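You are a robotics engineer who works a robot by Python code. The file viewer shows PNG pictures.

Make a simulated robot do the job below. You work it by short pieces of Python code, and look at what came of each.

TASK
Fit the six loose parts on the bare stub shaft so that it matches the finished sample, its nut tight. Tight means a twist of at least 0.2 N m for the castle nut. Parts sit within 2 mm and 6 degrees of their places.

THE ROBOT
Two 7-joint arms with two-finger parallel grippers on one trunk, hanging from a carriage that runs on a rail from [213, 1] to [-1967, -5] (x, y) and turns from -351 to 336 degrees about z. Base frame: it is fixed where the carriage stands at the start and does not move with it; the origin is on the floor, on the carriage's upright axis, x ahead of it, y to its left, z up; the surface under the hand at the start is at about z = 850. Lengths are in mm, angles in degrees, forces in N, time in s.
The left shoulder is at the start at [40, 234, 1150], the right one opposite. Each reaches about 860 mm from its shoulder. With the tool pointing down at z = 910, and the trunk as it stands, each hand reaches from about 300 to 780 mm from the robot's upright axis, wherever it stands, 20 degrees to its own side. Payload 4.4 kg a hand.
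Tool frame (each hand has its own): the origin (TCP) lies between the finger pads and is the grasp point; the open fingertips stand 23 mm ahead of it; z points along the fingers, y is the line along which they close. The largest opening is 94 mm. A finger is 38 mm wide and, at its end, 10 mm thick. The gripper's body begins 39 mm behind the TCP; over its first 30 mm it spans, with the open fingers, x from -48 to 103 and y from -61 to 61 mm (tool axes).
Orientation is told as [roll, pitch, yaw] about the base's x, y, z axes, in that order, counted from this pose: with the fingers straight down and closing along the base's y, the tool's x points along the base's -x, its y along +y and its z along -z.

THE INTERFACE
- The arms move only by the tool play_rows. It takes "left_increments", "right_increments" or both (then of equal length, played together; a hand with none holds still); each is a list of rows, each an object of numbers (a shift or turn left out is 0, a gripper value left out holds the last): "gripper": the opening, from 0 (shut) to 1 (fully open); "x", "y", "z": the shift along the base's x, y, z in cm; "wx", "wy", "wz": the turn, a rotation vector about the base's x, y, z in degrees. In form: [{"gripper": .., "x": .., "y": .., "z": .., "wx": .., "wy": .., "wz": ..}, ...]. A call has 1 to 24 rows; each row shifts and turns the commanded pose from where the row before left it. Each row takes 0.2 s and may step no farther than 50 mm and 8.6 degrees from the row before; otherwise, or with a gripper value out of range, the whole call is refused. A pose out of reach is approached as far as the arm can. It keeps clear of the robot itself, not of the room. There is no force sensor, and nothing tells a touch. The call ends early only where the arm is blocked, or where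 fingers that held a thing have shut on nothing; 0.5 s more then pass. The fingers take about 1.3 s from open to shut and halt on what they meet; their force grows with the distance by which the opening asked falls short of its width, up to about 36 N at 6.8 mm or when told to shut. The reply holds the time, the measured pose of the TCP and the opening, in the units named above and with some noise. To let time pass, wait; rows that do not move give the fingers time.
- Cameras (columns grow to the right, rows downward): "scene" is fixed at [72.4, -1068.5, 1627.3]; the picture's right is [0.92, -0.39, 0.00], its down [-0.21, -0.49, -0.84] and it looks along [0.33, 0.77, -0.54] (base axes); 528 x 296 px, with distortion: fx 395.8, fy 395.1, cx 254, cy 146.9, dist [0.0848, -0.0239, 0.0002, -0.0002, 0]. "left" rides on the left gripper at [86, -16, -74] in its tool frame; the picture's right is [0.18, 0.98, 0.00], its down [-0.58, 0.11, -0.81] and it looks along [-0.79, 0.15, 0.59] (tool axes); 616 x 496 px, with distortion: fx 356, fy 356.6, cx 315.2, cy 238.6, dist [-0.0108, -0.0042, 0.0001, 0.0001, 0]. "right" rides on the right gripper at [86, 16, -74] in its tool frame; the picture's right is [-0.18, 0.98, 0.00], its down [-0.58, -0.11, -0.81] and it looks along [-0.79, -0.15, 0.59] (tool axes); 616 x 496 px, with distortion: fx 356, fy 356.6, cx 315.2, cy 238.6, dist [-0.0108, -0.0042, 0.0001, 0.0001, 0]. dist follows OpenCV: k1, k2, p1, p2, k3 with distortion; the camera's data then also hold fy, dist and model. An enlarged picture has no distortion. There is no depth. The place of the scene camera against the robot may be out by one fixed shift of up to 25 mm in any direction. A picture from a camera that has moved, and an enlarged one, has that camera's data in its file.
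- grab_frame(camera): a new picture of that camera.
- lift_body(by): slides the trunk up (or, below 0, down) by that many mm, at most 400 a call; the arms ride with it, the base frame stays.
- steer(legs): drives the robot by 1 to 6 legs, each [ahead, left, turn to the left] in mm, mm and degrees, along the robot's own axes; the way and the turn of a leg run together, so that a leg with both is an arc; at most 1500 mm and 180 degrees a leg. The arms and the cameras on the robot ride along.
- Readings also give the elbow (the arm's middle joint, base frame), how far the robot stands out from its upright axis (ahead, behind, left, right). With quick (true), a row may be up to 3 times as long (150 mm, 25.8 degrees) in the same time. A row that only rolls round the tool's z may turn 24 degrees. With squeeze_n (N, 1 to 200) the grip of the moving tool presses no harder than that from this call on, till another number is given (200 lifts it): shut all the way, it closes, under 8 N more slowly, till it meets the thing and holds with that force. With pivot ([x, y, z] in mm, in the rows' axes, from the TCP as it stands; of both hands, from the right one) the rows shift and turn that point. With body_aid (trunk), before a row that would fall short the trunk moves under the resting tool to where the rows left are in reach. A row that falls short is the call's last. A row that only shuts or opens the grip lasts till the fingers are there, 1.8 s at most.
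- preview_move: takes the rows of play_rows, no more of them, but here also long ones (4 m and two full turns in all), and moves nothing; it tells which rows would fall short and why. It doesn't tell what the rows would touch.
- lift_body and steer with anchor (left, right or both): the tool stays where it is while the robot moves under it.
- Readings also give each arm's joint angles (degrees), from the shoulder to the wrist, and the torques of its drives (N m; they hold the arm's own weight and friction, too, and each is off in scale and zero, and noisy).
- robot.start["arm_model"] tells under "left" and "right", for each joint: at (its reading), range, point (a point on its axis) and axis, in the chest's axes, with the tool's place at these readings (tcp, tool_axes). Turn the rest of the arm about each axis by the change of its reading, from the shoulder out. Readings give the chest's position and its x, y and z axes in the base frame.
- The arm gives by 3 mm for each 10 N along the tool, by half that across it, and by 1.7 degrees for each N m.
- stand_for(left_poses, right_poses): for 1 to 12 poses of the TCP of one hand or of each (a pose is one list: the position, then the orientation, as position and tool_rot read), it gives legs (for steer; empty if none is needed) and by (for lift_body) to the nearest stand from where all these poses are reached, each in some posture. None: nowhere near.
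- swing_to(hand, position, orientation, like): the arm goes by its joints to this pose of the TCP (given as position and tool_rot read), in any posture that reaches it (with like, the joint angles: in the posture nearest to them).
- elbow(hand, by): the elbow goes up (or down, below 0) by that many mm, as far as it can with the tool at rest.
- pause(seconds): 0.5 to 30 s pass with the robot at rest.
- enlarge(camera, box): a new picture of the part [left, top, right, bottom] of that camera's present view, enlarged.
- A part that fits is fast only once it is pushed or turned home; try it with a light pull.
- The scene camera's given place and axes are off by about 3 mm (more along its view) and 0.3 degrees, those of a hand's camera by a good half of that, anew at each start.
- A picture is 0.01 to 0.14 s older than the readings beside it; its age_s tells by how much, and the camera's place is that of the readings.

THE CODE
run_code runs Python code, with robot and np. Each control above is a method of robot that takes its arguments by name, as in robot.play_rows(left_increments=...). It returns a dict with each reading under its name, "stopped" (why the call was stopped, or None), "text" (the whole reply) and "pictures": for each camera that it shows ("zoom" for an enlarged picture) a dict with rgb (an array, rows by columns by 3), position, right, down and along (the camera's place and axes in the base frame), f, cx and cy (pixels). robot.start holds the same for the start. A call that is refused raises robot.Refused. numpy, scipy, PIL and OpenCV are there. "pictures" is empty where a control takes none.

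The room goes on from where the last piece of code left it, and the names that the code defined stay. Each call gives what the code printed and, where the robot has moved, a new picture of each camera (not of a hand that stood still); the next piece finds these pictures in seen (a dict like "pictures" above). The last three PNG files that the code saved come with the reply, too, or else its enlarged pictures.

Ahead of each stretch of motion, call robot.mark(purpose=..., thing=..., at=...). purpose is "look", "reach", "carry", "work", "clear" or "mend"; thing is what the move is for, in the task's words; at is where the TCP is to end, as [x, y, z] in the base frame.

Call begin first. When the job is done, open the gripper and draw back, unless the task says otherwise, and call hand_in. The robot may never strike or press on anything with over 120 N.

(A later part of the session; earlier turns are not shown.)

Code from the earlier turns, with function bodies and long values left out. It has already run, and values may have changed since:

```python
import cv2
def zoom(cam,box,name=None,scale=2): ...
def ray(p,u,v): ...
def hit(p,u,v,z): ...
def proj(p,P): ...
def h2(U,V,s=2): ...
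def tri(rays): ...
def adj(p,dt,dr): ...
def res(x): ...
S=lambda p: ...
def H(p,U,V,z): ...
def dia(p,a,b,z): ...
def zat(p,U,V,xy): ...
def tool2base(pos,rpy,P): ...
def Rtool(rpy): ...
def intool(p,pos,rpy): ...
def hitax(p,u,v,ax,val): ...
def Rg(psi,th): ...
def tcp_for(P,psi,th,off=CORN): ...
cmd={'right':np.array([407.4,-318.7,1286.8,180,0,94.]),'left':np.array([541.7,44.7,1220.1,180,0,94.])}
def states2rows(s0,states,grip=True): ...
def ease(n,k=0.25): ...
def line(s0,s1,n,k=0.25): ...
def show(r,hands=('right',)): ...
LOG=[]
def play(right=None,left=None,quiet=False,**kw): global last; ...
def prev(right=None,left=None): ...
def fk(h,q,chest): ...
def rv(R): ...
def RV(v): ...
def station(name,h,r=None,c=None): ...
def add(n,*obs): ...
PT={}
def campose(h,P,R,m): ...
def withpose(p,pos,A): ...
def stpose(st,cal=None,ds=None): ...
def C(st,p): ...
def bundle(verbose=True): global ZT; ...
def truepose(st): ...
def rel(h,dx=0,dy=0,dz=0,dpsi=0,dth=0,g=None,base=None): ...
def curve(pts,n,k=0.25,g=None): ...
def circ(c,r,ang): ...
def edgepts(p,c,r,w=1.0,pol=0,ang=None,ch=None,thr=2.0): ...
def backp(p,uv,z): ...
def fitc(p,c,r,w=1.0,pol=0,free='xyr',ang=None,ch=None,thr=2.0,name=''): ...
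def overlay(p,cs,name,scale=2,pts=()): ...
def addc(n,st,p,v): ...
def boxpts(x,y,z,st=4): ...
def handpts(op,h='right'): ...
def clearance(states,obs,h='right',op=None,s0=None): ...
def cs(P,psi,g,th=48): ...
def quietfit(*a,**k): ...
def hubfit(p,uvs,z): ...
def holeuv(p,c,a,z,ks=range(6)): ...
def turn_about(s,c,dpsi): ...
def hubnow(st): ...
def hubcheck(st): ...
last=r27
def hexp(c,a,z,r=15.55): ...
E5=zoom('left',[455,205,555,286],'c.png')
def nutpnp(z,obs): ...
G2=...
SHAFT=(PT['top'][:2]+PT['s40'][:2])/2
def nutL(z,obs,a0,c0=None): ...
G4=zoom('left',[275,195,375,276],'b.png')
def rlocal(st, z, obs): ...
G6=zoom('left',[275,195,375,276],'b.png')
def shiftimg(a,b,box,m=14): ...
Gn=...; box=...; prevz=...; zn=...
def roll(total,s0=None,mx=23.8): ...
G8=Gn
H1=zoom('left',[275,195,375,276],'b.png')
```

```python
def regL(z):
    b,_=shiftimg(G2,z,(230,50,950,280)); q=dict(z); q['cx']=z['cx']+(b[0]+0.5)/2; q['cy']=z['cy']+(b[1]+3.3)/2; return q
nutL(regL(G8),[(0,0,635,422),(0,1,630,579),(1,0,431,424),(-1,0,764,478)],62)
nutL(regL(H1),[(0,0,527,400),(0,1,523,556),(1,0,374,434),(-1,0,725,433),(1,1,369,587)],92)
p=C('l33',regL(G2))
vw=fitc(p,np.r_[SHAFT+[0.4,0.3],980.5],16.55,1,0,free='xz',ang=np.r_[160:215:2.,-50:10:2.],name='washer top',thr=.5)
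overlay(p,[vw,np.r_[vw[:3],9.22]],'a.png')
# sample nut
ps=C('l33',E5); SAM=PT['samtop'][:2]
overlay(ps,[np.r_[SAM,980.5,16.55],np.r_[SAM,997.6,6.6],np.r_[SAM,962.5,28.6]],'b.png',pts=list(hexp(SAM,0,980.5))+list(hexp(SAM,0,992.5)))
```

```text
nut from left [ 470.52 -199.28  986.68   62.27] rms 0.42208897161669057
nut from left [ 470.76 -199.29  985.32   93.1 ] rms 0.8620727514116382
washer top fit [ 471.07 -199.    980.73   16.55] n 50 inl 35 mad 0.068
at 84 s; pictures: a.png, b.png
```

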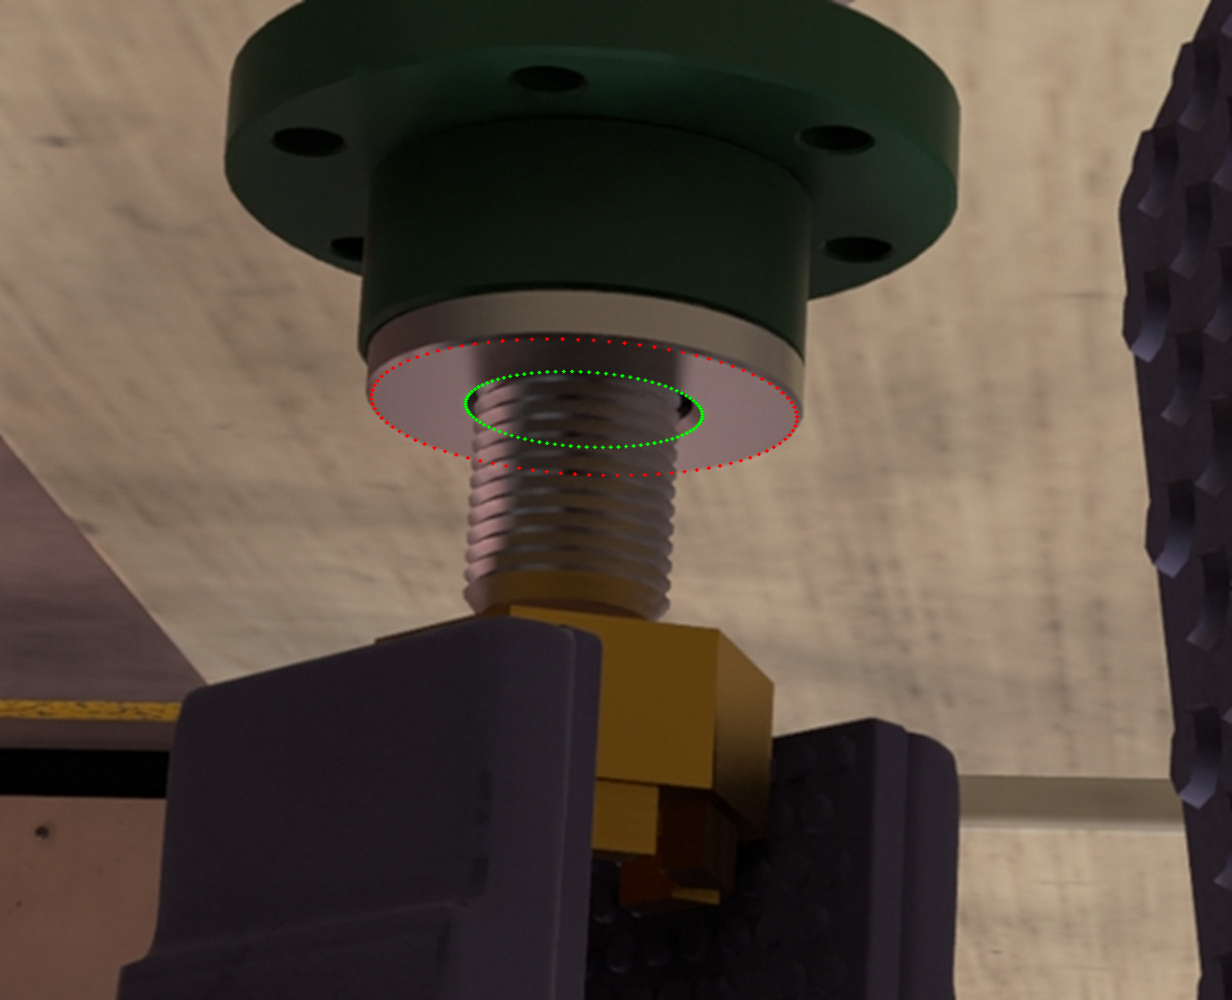

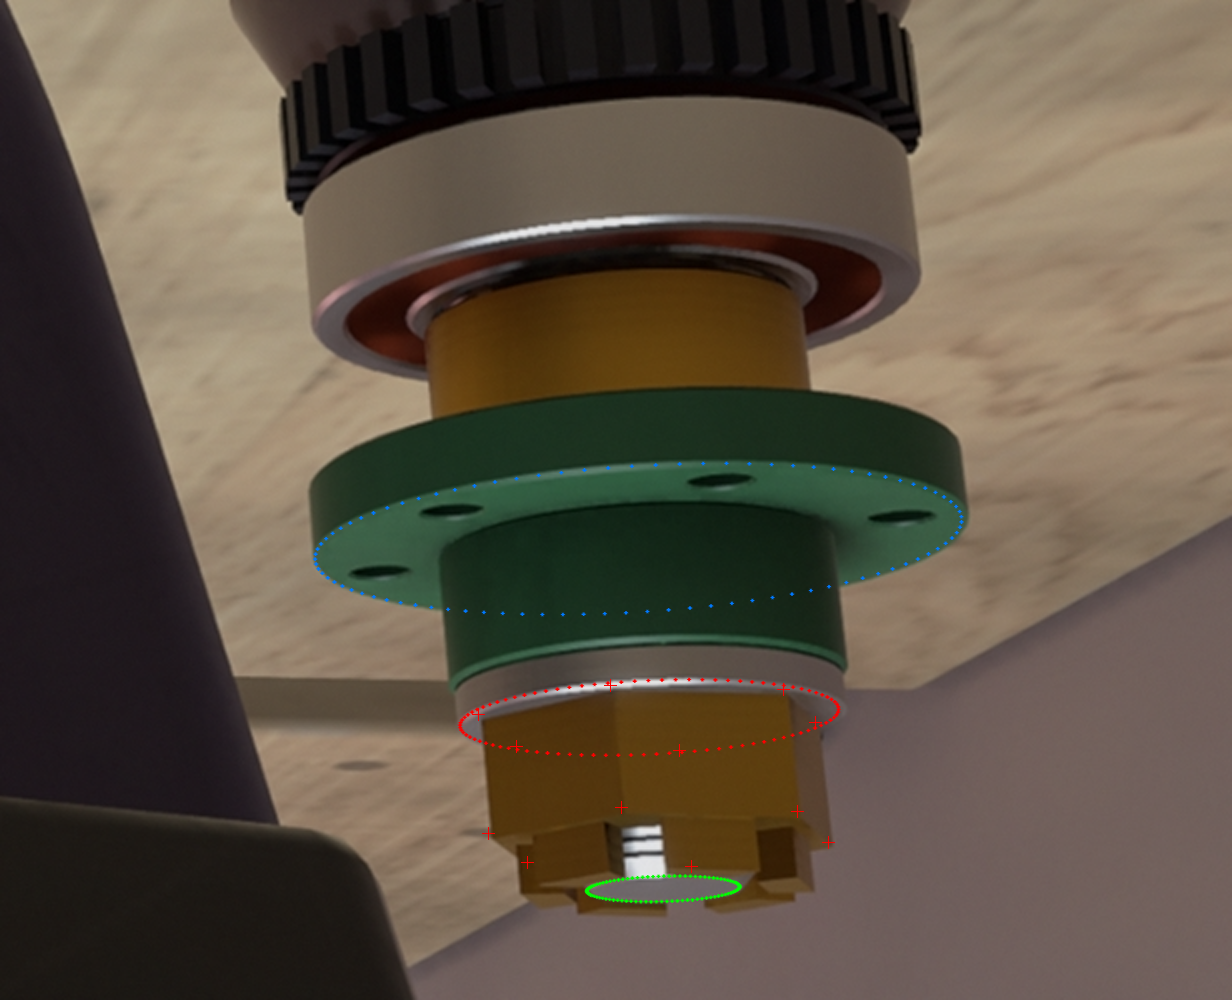

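```python
def back(a=300):
    sO=rel('right',g=38); p=roll(a,sO)
    return play(right=[sO]+p+[p[-1].copy(),rel('right',g=0,base=p[-1])])
def fwd(a=300,dz=-1.2):
    s1=rel('right',0,0,dz,dpsi=-8)
    n=int(np.ceil((a-8-10)/23.8)); return play(right=[s1]+[rel('right',dpsi=-(a-18)*(i+1)/n,base=s1) for i in range(n)]+[rel('right',dpsi=-(a-8),base=s1)])
back(); H3=zoom('left',[275,195,375,276],'c.png')
assert 25<last['right_opening']<27.5 and not last['stopped']
fwd(); H4=zoom('left',[275,195,375,276],'b.png'); H5=zoom('right',[200,20,480,245],'a.png')
print((shiftimg(H1,H4,(400,420,690,660))[0]-shiftimg(H1,H4,(230,50,950,280))[0])/13.2)
```

```text
right t 88.9 stop None pos [469.2, -199.9, 1009.3] rot [-0.2, 0.0, 32.1] open 26.3
  err [ 0.64  0.52 -1.42] [-0.17 -0.11  0.1 ] q [105.7, 50.7, -104.6, 128.8, -83.8, 82.2, -135.7] tau [10.31, -2.53, 11.29, -1.19, 0.24, -0.15, 0.05] elb [365.2, -502.5, 1214.7] chest [70.6, -1.0, 1150.2]
right t 92.1 stop None pos [470.3, -199.4, 1008.0] rot [-0.2, 0.1, 91.7] open 26.2
  err [ 1.74  1.02 -1.52] [-0.09 -0.2  -0.3 ] q [116.4, 48.0, -117.9, 128.9, -81.1, 73.5, 163.6] tau [10.1, -4.92, 10.58, -0.49, 0.62, -0.2, 0.0] elb [361.1, -495.5, 1257.6] chest [71.1, -1.2, 1150.5]
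[-0.1  -1.15]
at 92 s; pictures: scene, right, c.png, b.png, a.png
```

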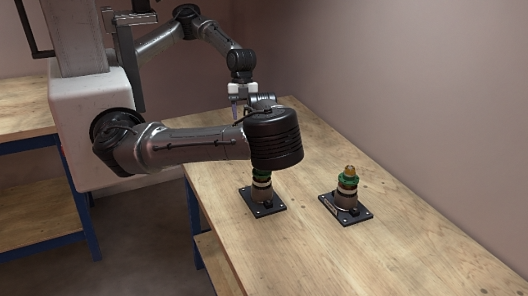

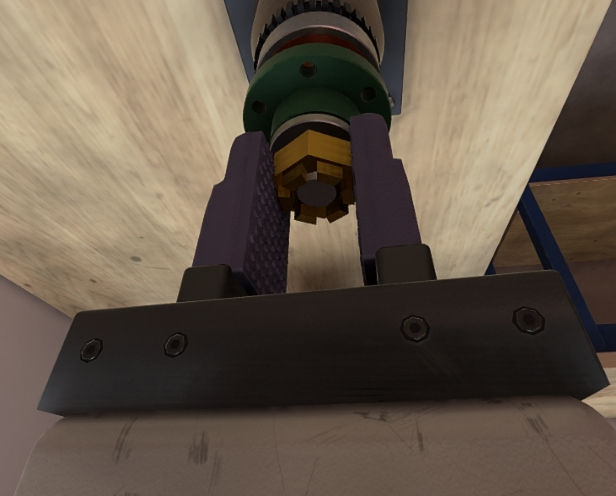

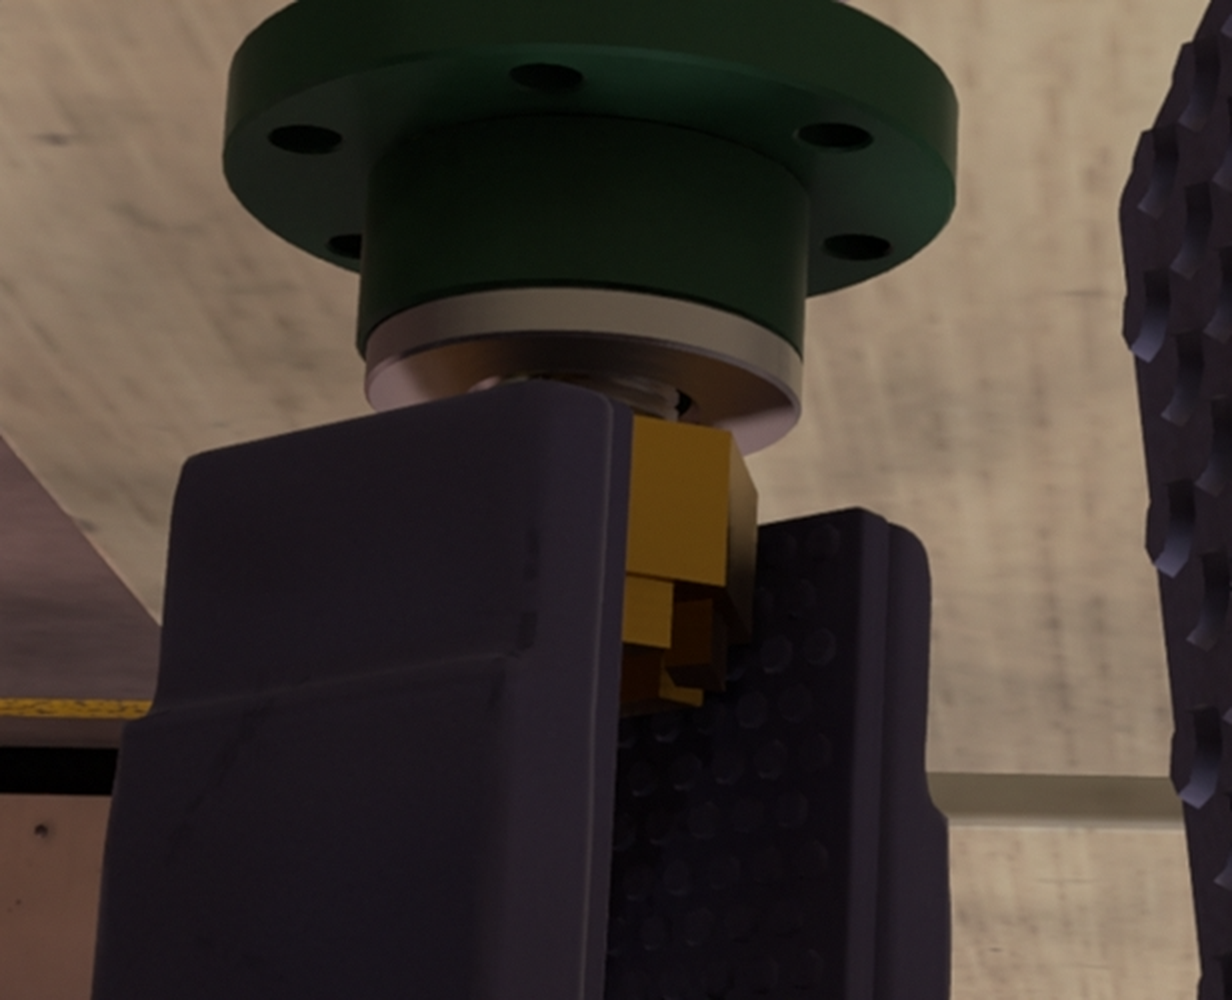

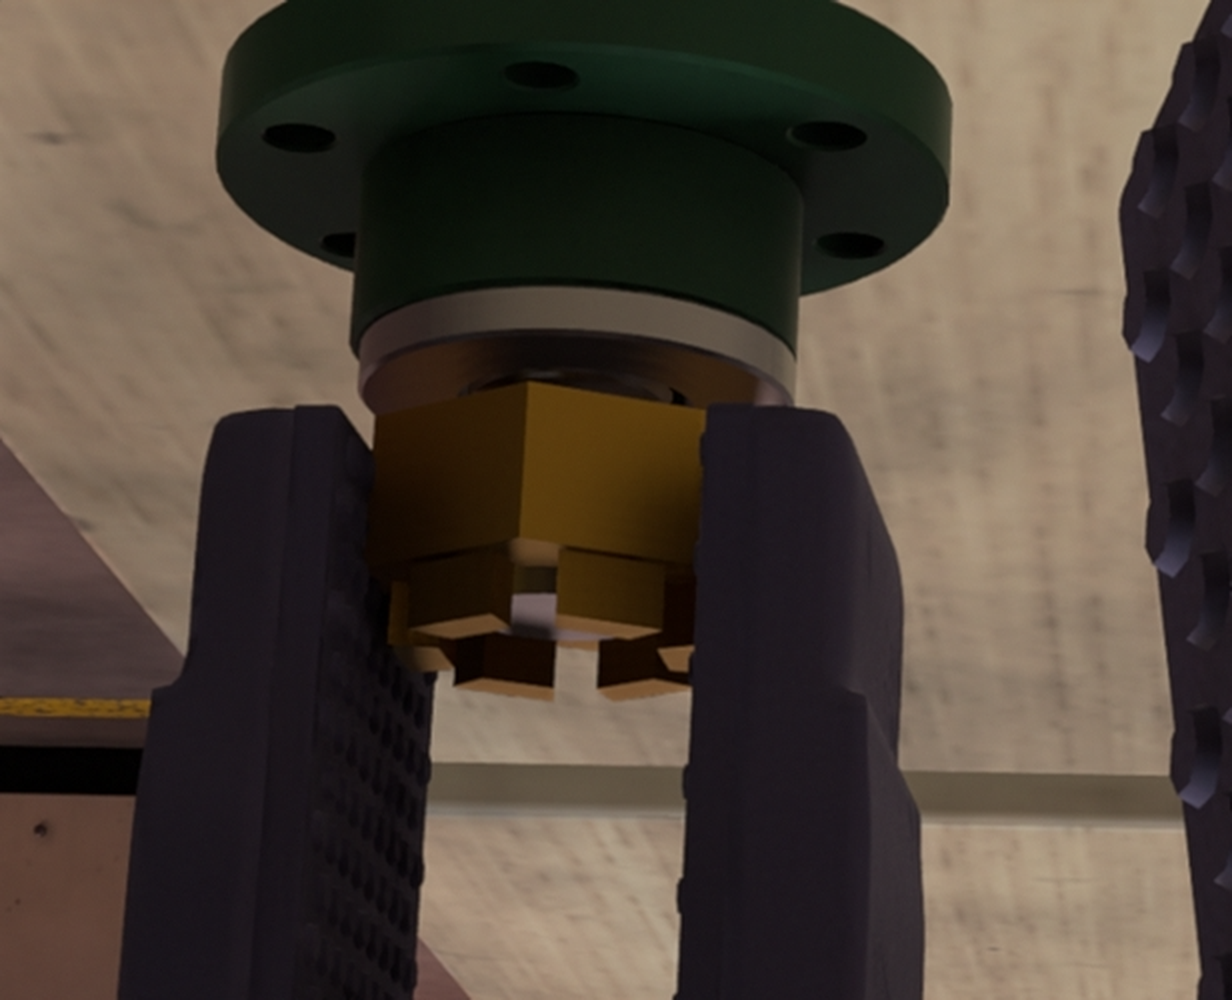

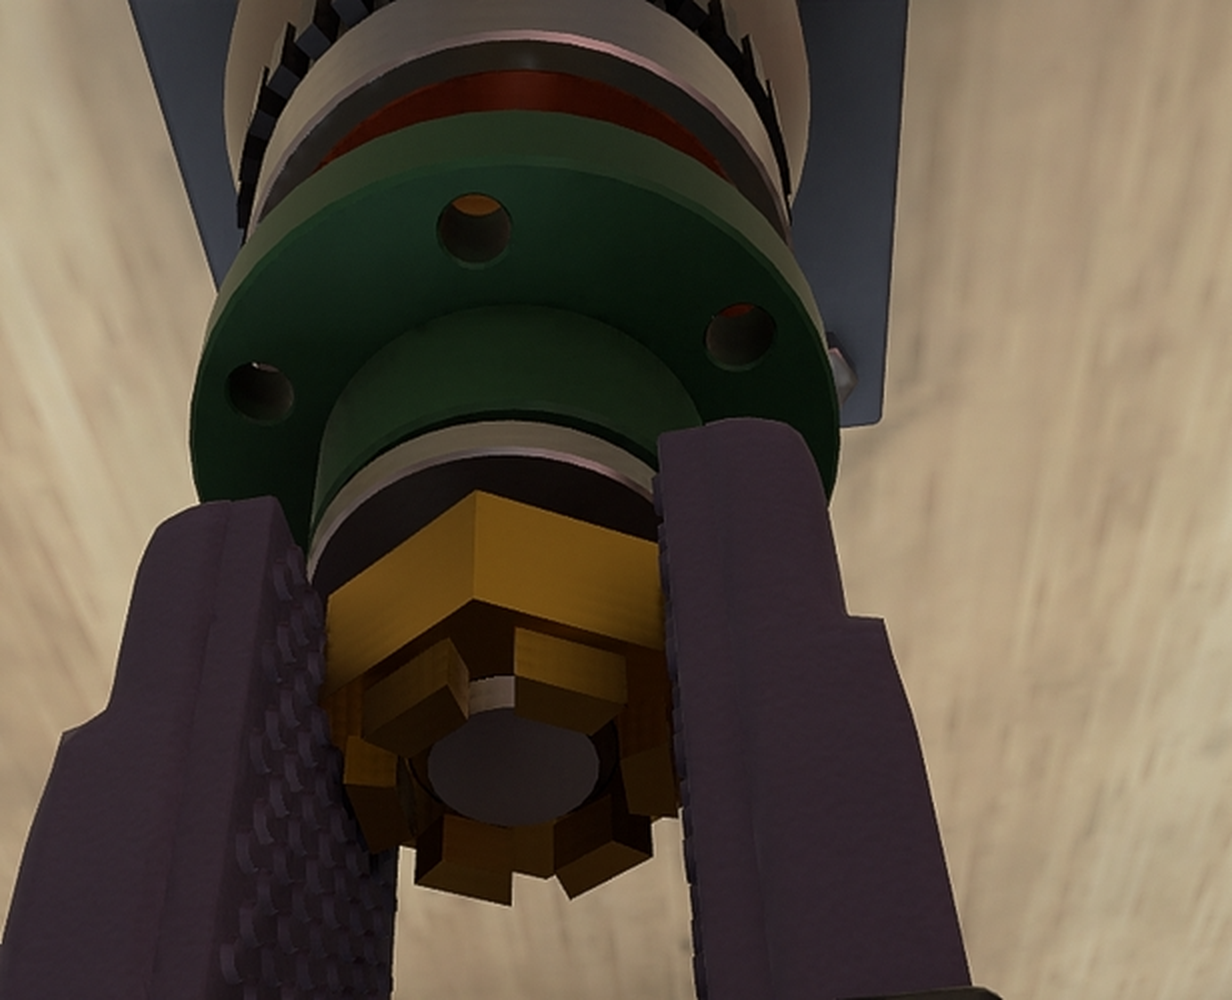

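```python
pz=H4
for i in range(2):
    back()
    assert 25<last['right_opening']<27.5 and not last['stopped']
    fwd(dz=-0.9); Hn=zoom('left',[275,195,375,276],'b.png')
    print((shiftimg(pz,Hn,(400,400,690,640))[0]-shiftimg(pz,Hn,(230,50,950,280))[0])/13.2); pz=Hn
    if last['stopped'] or last['right_opening']>27: break
H6=zoom('right',[200,20,480,245],'a.png')
```

```text
right t 96.8 stop None pos [470.6, -199.6, 1008.1] rot [0.2, -0.2, 31.8] open 26.3
  err [ 2.04  0.82 -1.42] [ 0.28 -0.06 -0.2 ] q [106.5, 50.8, -105.8, 128.7, -83.5, 81.1, -135.9] tau [10.19, -2.48, 10.91, -1.44, 0.08, -0.07, 0.09] elb [362.2, -505.2, 1213.1] chest [70.4, -0.9, 1150.3]
right t 100.0 stop None pos [471.7, -200.2, 1007.5] rot [0.1, 0.1, 91.7] open 26.2
  err [ 3.14  0.22 -1.12] [-0.1  0.1 -0.3] q [116.1, 48.0, -117.6, 128.6, -80.9, 73.8, 163.3] tau [10.32, -4.62, 10.91, -1.06, 0.44, -0.14, 0.01] elb [359.8, -495.5, 1254.4] chest [70.8, -1.1, 1149.9]
[-0.03 -1.12]
right t 104.5 stop None pos [470.0, -200.2, 1007.1] rot [0.2, 0.1, 32.1] open 26.3
  err [ 1.44  0.22 -1.52] [0.12 0.19 0.1 ] q [106.1, 50.7, -105.6, 128.7, -83.7, 81.4, -136.0] tau [10.17, -2.22, 11.01, -1.64, -0.12, 0.03, 0.07] elb [365.0, -507.8, 1213.1] chest [70.8, -0.0, 1150.5]
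right t 107.8 stop None pos [471.2, -199.5, 1006.6] rot [0.2, 0.2, 91.8] open 26.2
  err [ 2.64  0.92 -1.12] [-0.21  0.19 -0.2 ] q [115.8, 48.0, -117.5, 128.6, -81.1, 73.8, 163.4] tau [10.63, -5.82, 13.02, -1.34, 0.52, -0.34, 0.1] elb [361.7, -491.7, 1256.9] chest [70.7, -0.4, 1150.8]
[ 0.29 -1.19]
at 108 s; pictures: scene, b.png, a.png
```

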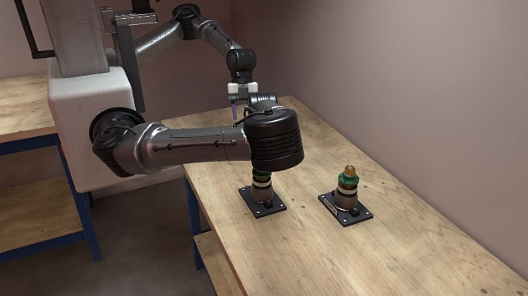

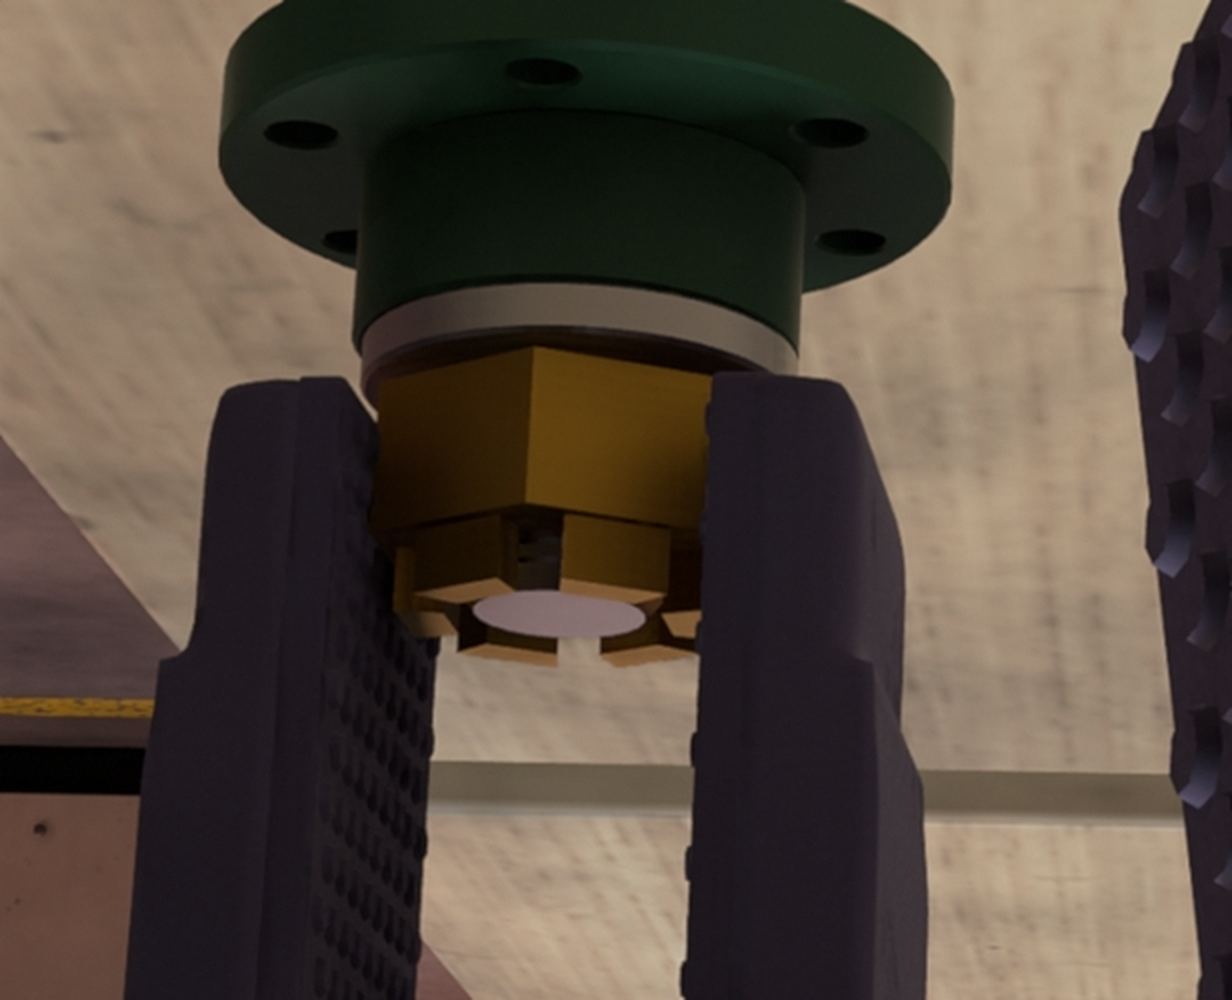

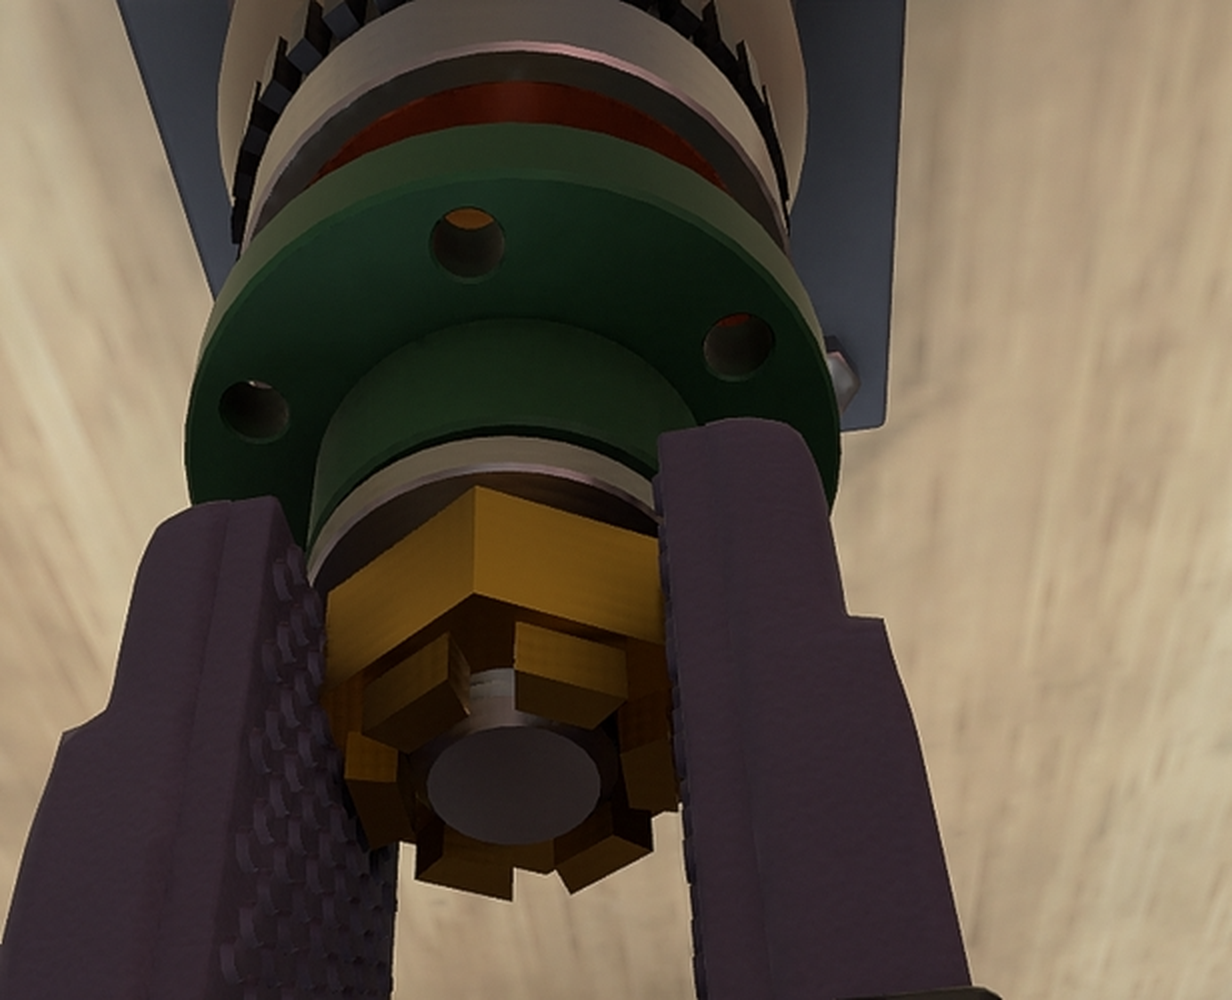

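```python
nutL(regL(pz),[(0,0,533,347),(0,1,528,503),(1,0,380,381),(1,1,374,534)],92)
back()
assert 25<last['right_opening']<27.5 and not last['stopped']
fwd(176,dz=-0.8); tot=1230+176
def st7():
    e=rv(Rtool(last['right_tool_rot'])@Rg(*cmd['right'][3:5]).T)
    print(tot,'psi',cmd['right'][3],'tau7',last['right_joint torques'][6],'yaw err',round(e[2],2),'open',last['right_opening'],'j7',last['right_joint angles'][6],last['stopped'])
    return last['right_joint torques'][6]
robot.mark(purpose='work',thing='castle nut: tighten',at=[float(SHAFT[0]),float(SHAFT[1]),1006.])
for i in range(9):
    if abs(st7()-0.06)>0.17 or last['right_opening']>26.6 or last['stopped']: break
    play(right=[rel('right',dpsi=-10)],quiet=True); tot+=10
st7()
I1=zoom('left',[275,195,375,276],'b.png'); I2=zoom('right',[200,20,480,245],'a.png')
```

```text
nut from left [ 470.73 -199.24  981.56   92.89] rms 0.8701690583636279
right t 112.6 stop None pos [469.5, -200.6, 1006.0] rot [0.1, 0.0, 31.9] open 26.2
  err [ 0.94 -0.18 -1.72] [ 0.08  0.05 -0.1 ] q [105.9, 50.8, -105.3, 128.8, -83.9, 81.5, -135.7] tau [10.22, -3.38, 11.6, -1.22, 0.27, -0.21, -0.02] elb [363.1, -504.4, 1211.3] chest [70.6, 0.0, 1150.3]
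right t 114.8 stop None pos [472.4, -197.3, 1006.3] rot [0.1, 0.1, -144.1] open 26.2
  err [ 3.84  3.12 -0.62] [-0.02 -0.14 -0.1 ] q [110.7, 49.5, -111.3, 128.6, -82.8, 77.7, 40.1] tau [9.83, -2.17, 10.23, -0.89, 0.58, 0.33, 0.05] elb [361.3, -498.4, 1232.5] chest [71.1, 0.1, 1149.6]
1406 psi 36.0 tau7 0.05 yaw err -0.1 open 26.2 j7 40.1 None
1416 psi 26.0 tau7 0.07 yaw err -0.0 open 26.2 j7 49.9 None
1426 psi 16.0 tau7 0.14 yaw err 0.1 open 26.2 j7 59.7 None
1436 psi 6.0 tau7 0.31 yaw err 0.2 open 26.2 j7 69.6 None
1436 psi 6.0 tau7 0.31 yaw err 0.2 open 26.2 j7 69.6 None
at 116 s; pictures: scene, right, b.png, a.png
```

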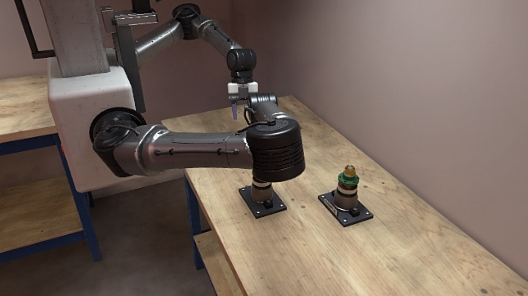

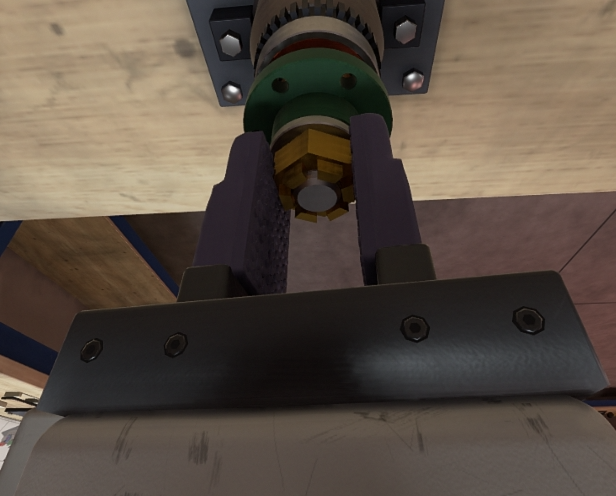

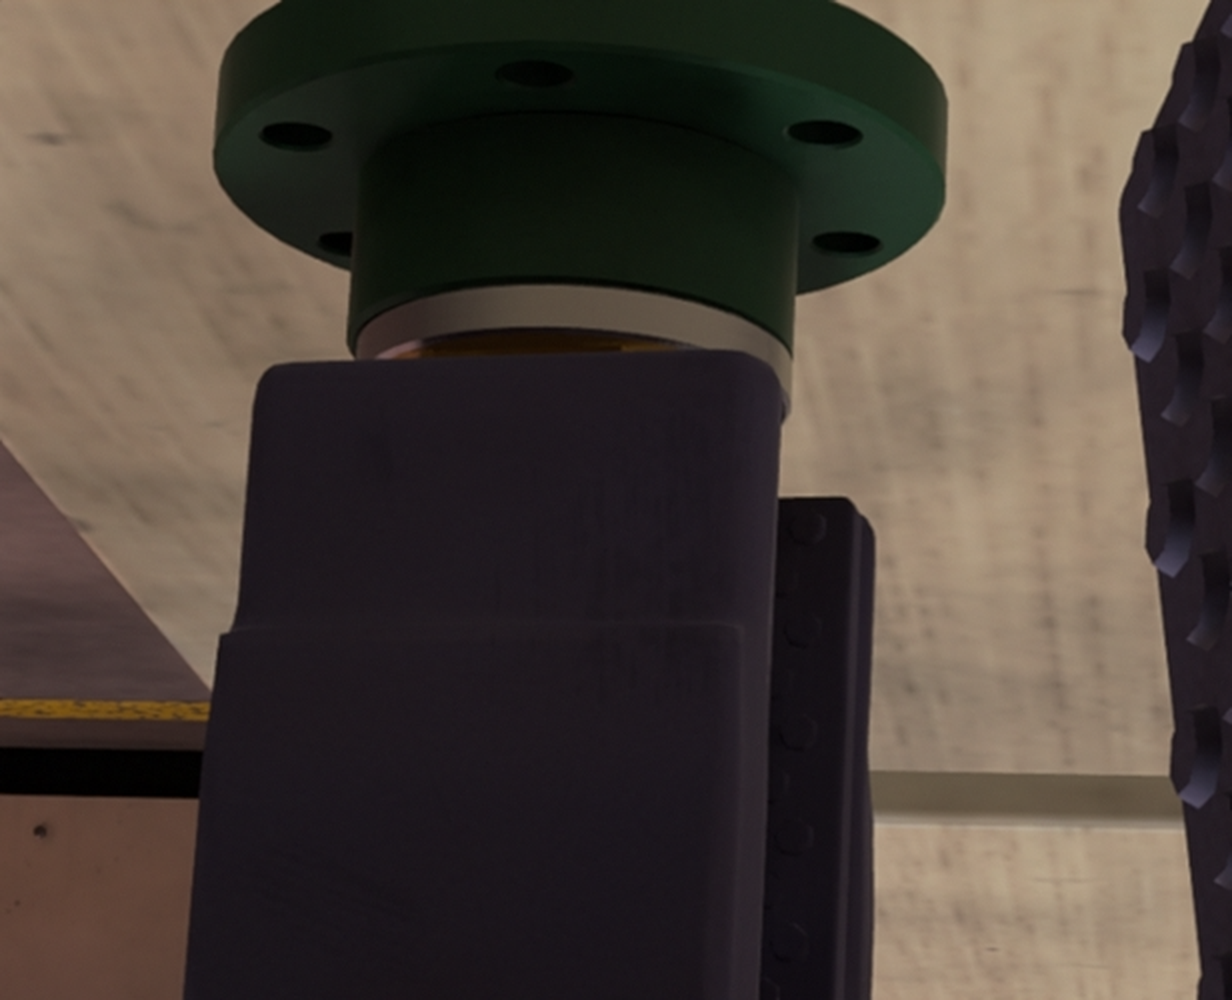

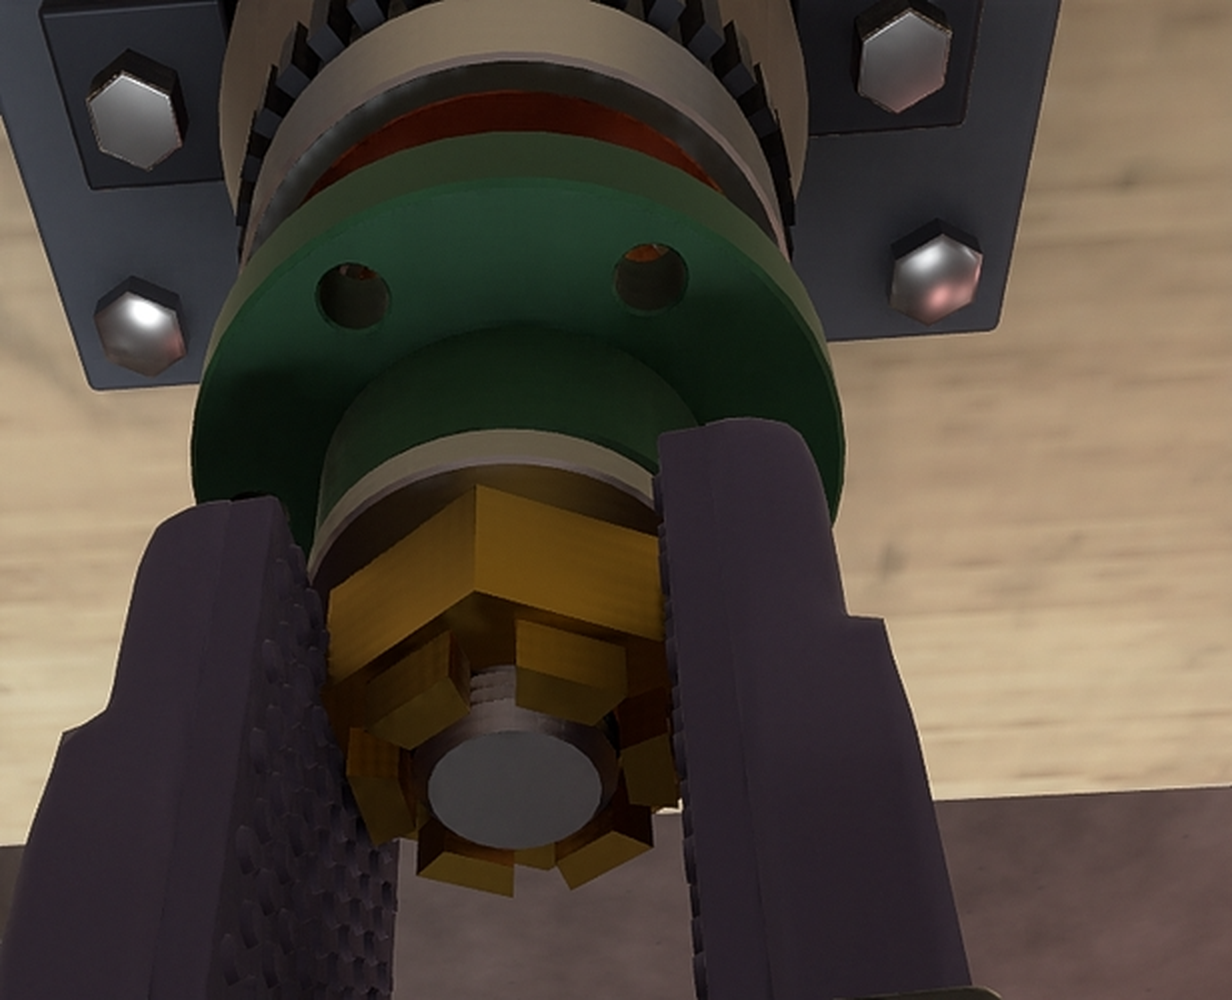

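```python
for i in range(2):
    play(right=[rel('right',dpsi=-4)],quiet=True); tot+=4; st7()
T=[]
for i in range(3):
    last=robot.pause(seconds=0.5); T.append(st7())
idle=[l[1]['right_joint torques'][6] for l in LOG[:-6]]; print('idle',np.mean(idle),np.std(idle),'now',np.mean(T))
I3=zoom('right',[200,20,480,245],'a.png')
```

```text
1440 psi 2.0 tau7 0.3 yaw err -0.1 open 26.2 j7 73.9 None
1444 psi -2.0 tau7 0.36 yaw err 0.4 open 26.2 j7 77.4 None
1444 psi -2.0 tau7 0.24 yaw err 0.2 open 26.2 j7 77.5 None
1444 psi -2.0 tau7 0.25 yaw err 0.1 open 26.2 j7 77.6 None
1444 psi -2.0 tau7 0.28 yaw err -0.1 open 26.2 j7 77.7 None
idle 0.03666666666666667 0.040779442896672374 now 0.25666666666666665
at 119 s; pictures: scene, right, a.png
```

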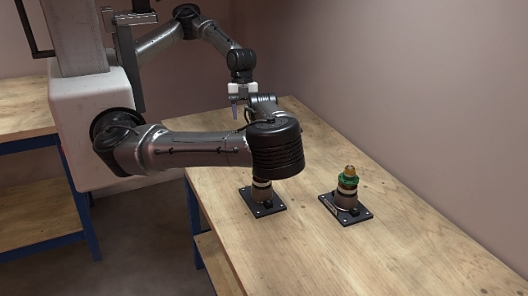

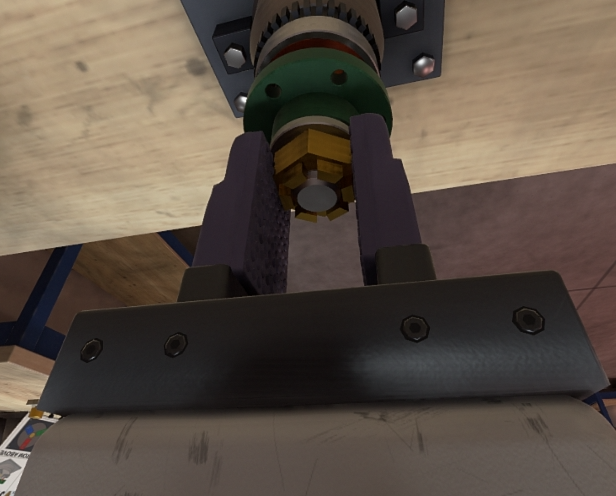

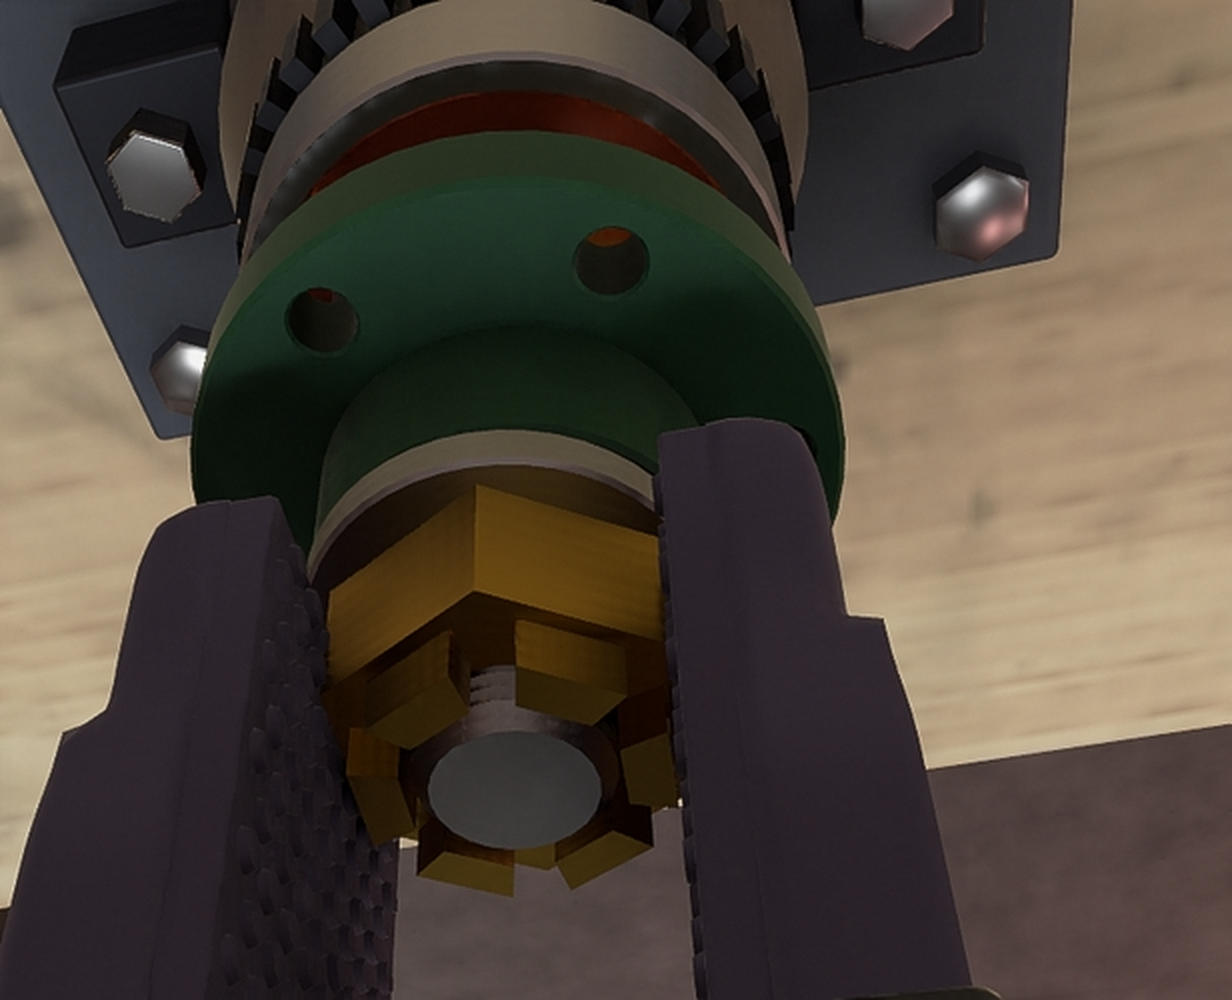

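```python
for i in range(8):
    play(right=[rel('right',dpsi=-(3 if i==0 else 5))],quiet=True); tot+=(3 if i==0 else 5)
    if st7()>0.5 or last['right_opening']>26.7 or last['stopped']: break
I4=zoom('right',[200,20,480,245],'a.png'); I5=zoom('left',[275,195,375,276],'b.png')
```

```text
1447 psi -5.0 tau7 0.42 yaw err 0.2 open 26.2 j7 80.5 None
1452 psi -10.0 tau7 0.44 yaw err 0.2 open 26.2 j7 85.4 None
1457 psi -15.0 tau7 0.48 yaw err 0.5 open 26.2 j7 90.3 None
1462 psi -20.0 tau7 0.5 yaw err 0.3 open 26.2 j7 95.4 None
1467 psi -25.0 tau7 0.57 yaw err 0.8 open 26.2 j7 99.9 None
at 121 s; pictures: scene, right, a.png, b.png
```

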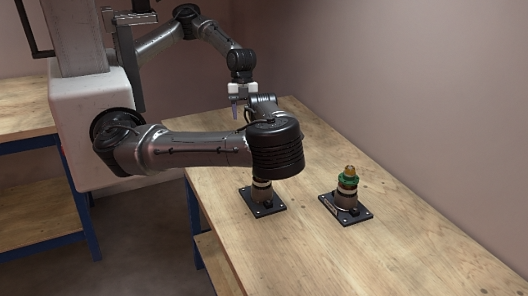

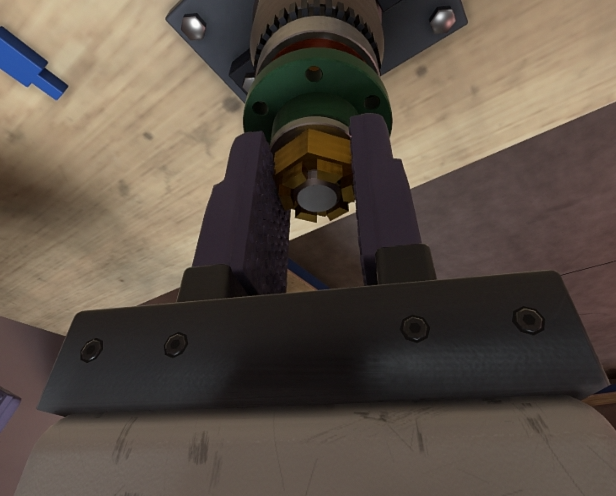

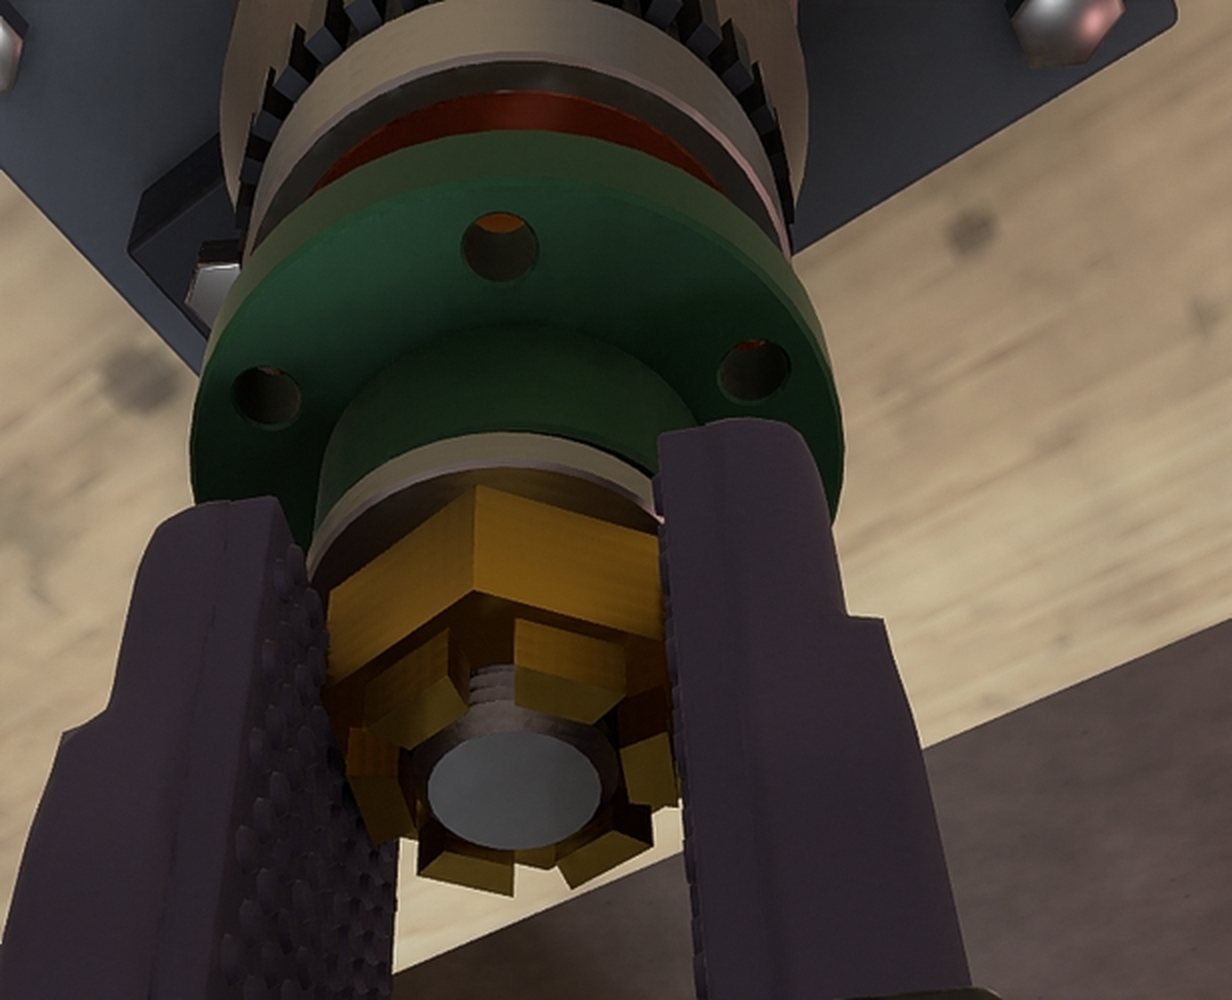

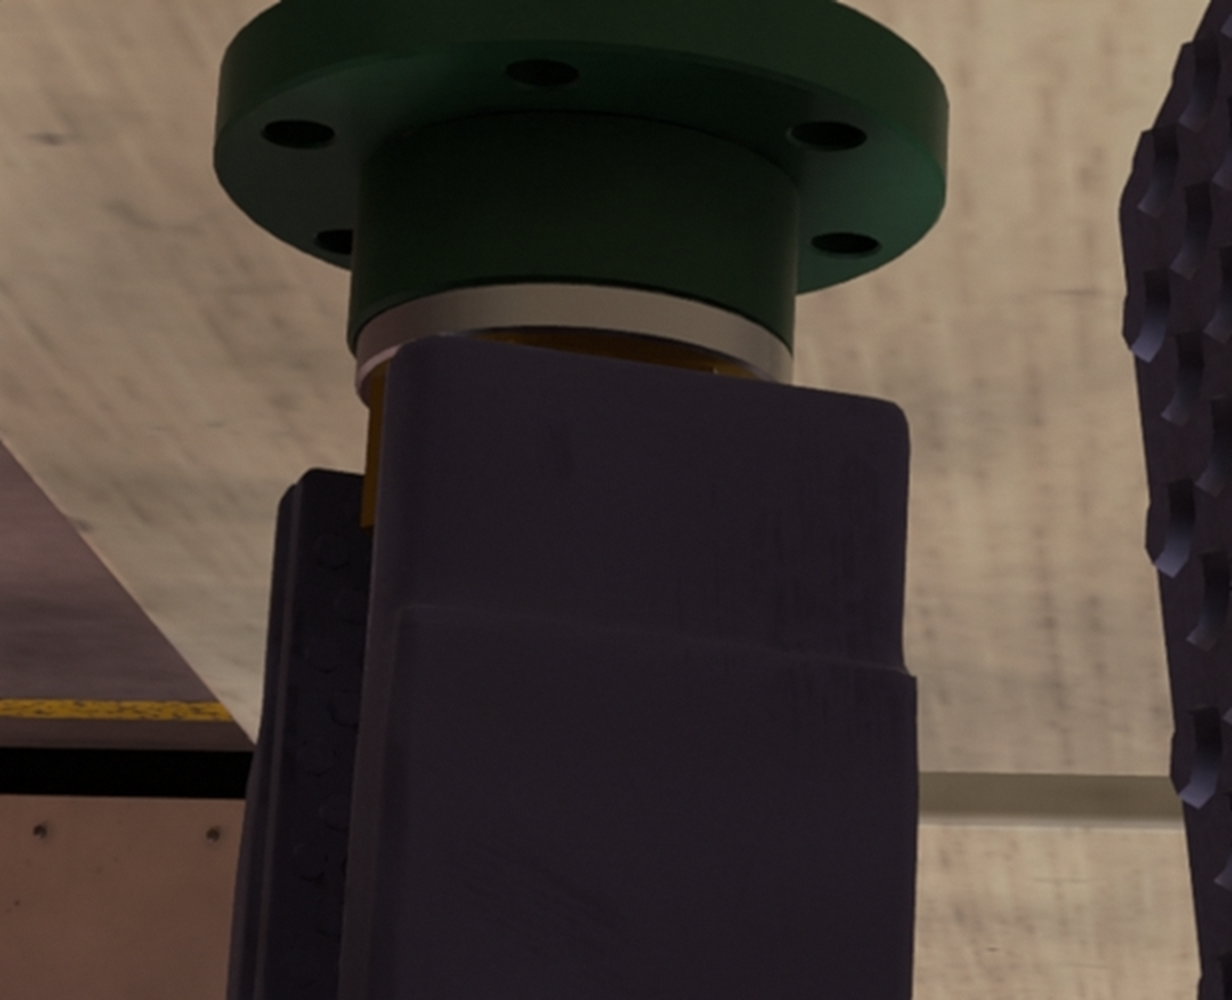

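```python
for steps in((7,14,21),(6.5,12.5)):
    play(right=[rel('right',dpsi=-a) for a in steps],quiet=True); tot+=steps[-1]
    if st7()>1.0 or last['right_opening']>27 or last['stopped']: break
I6=zoom('right',[200,20,480,245],'a.png'); I7=zoom('left',[275,195,375,276],'b.png')
```

```text
1488 psi -46.0 tau7 0.78 yaw err 0.7 open 26.3 j7 120.9 None
1500.5 psi -58.5 tau7 0.97 yaw err 0.9 open 26.3 j7 132.9 None
at 123 s; pictures: scene, right, a.png, b.png
```

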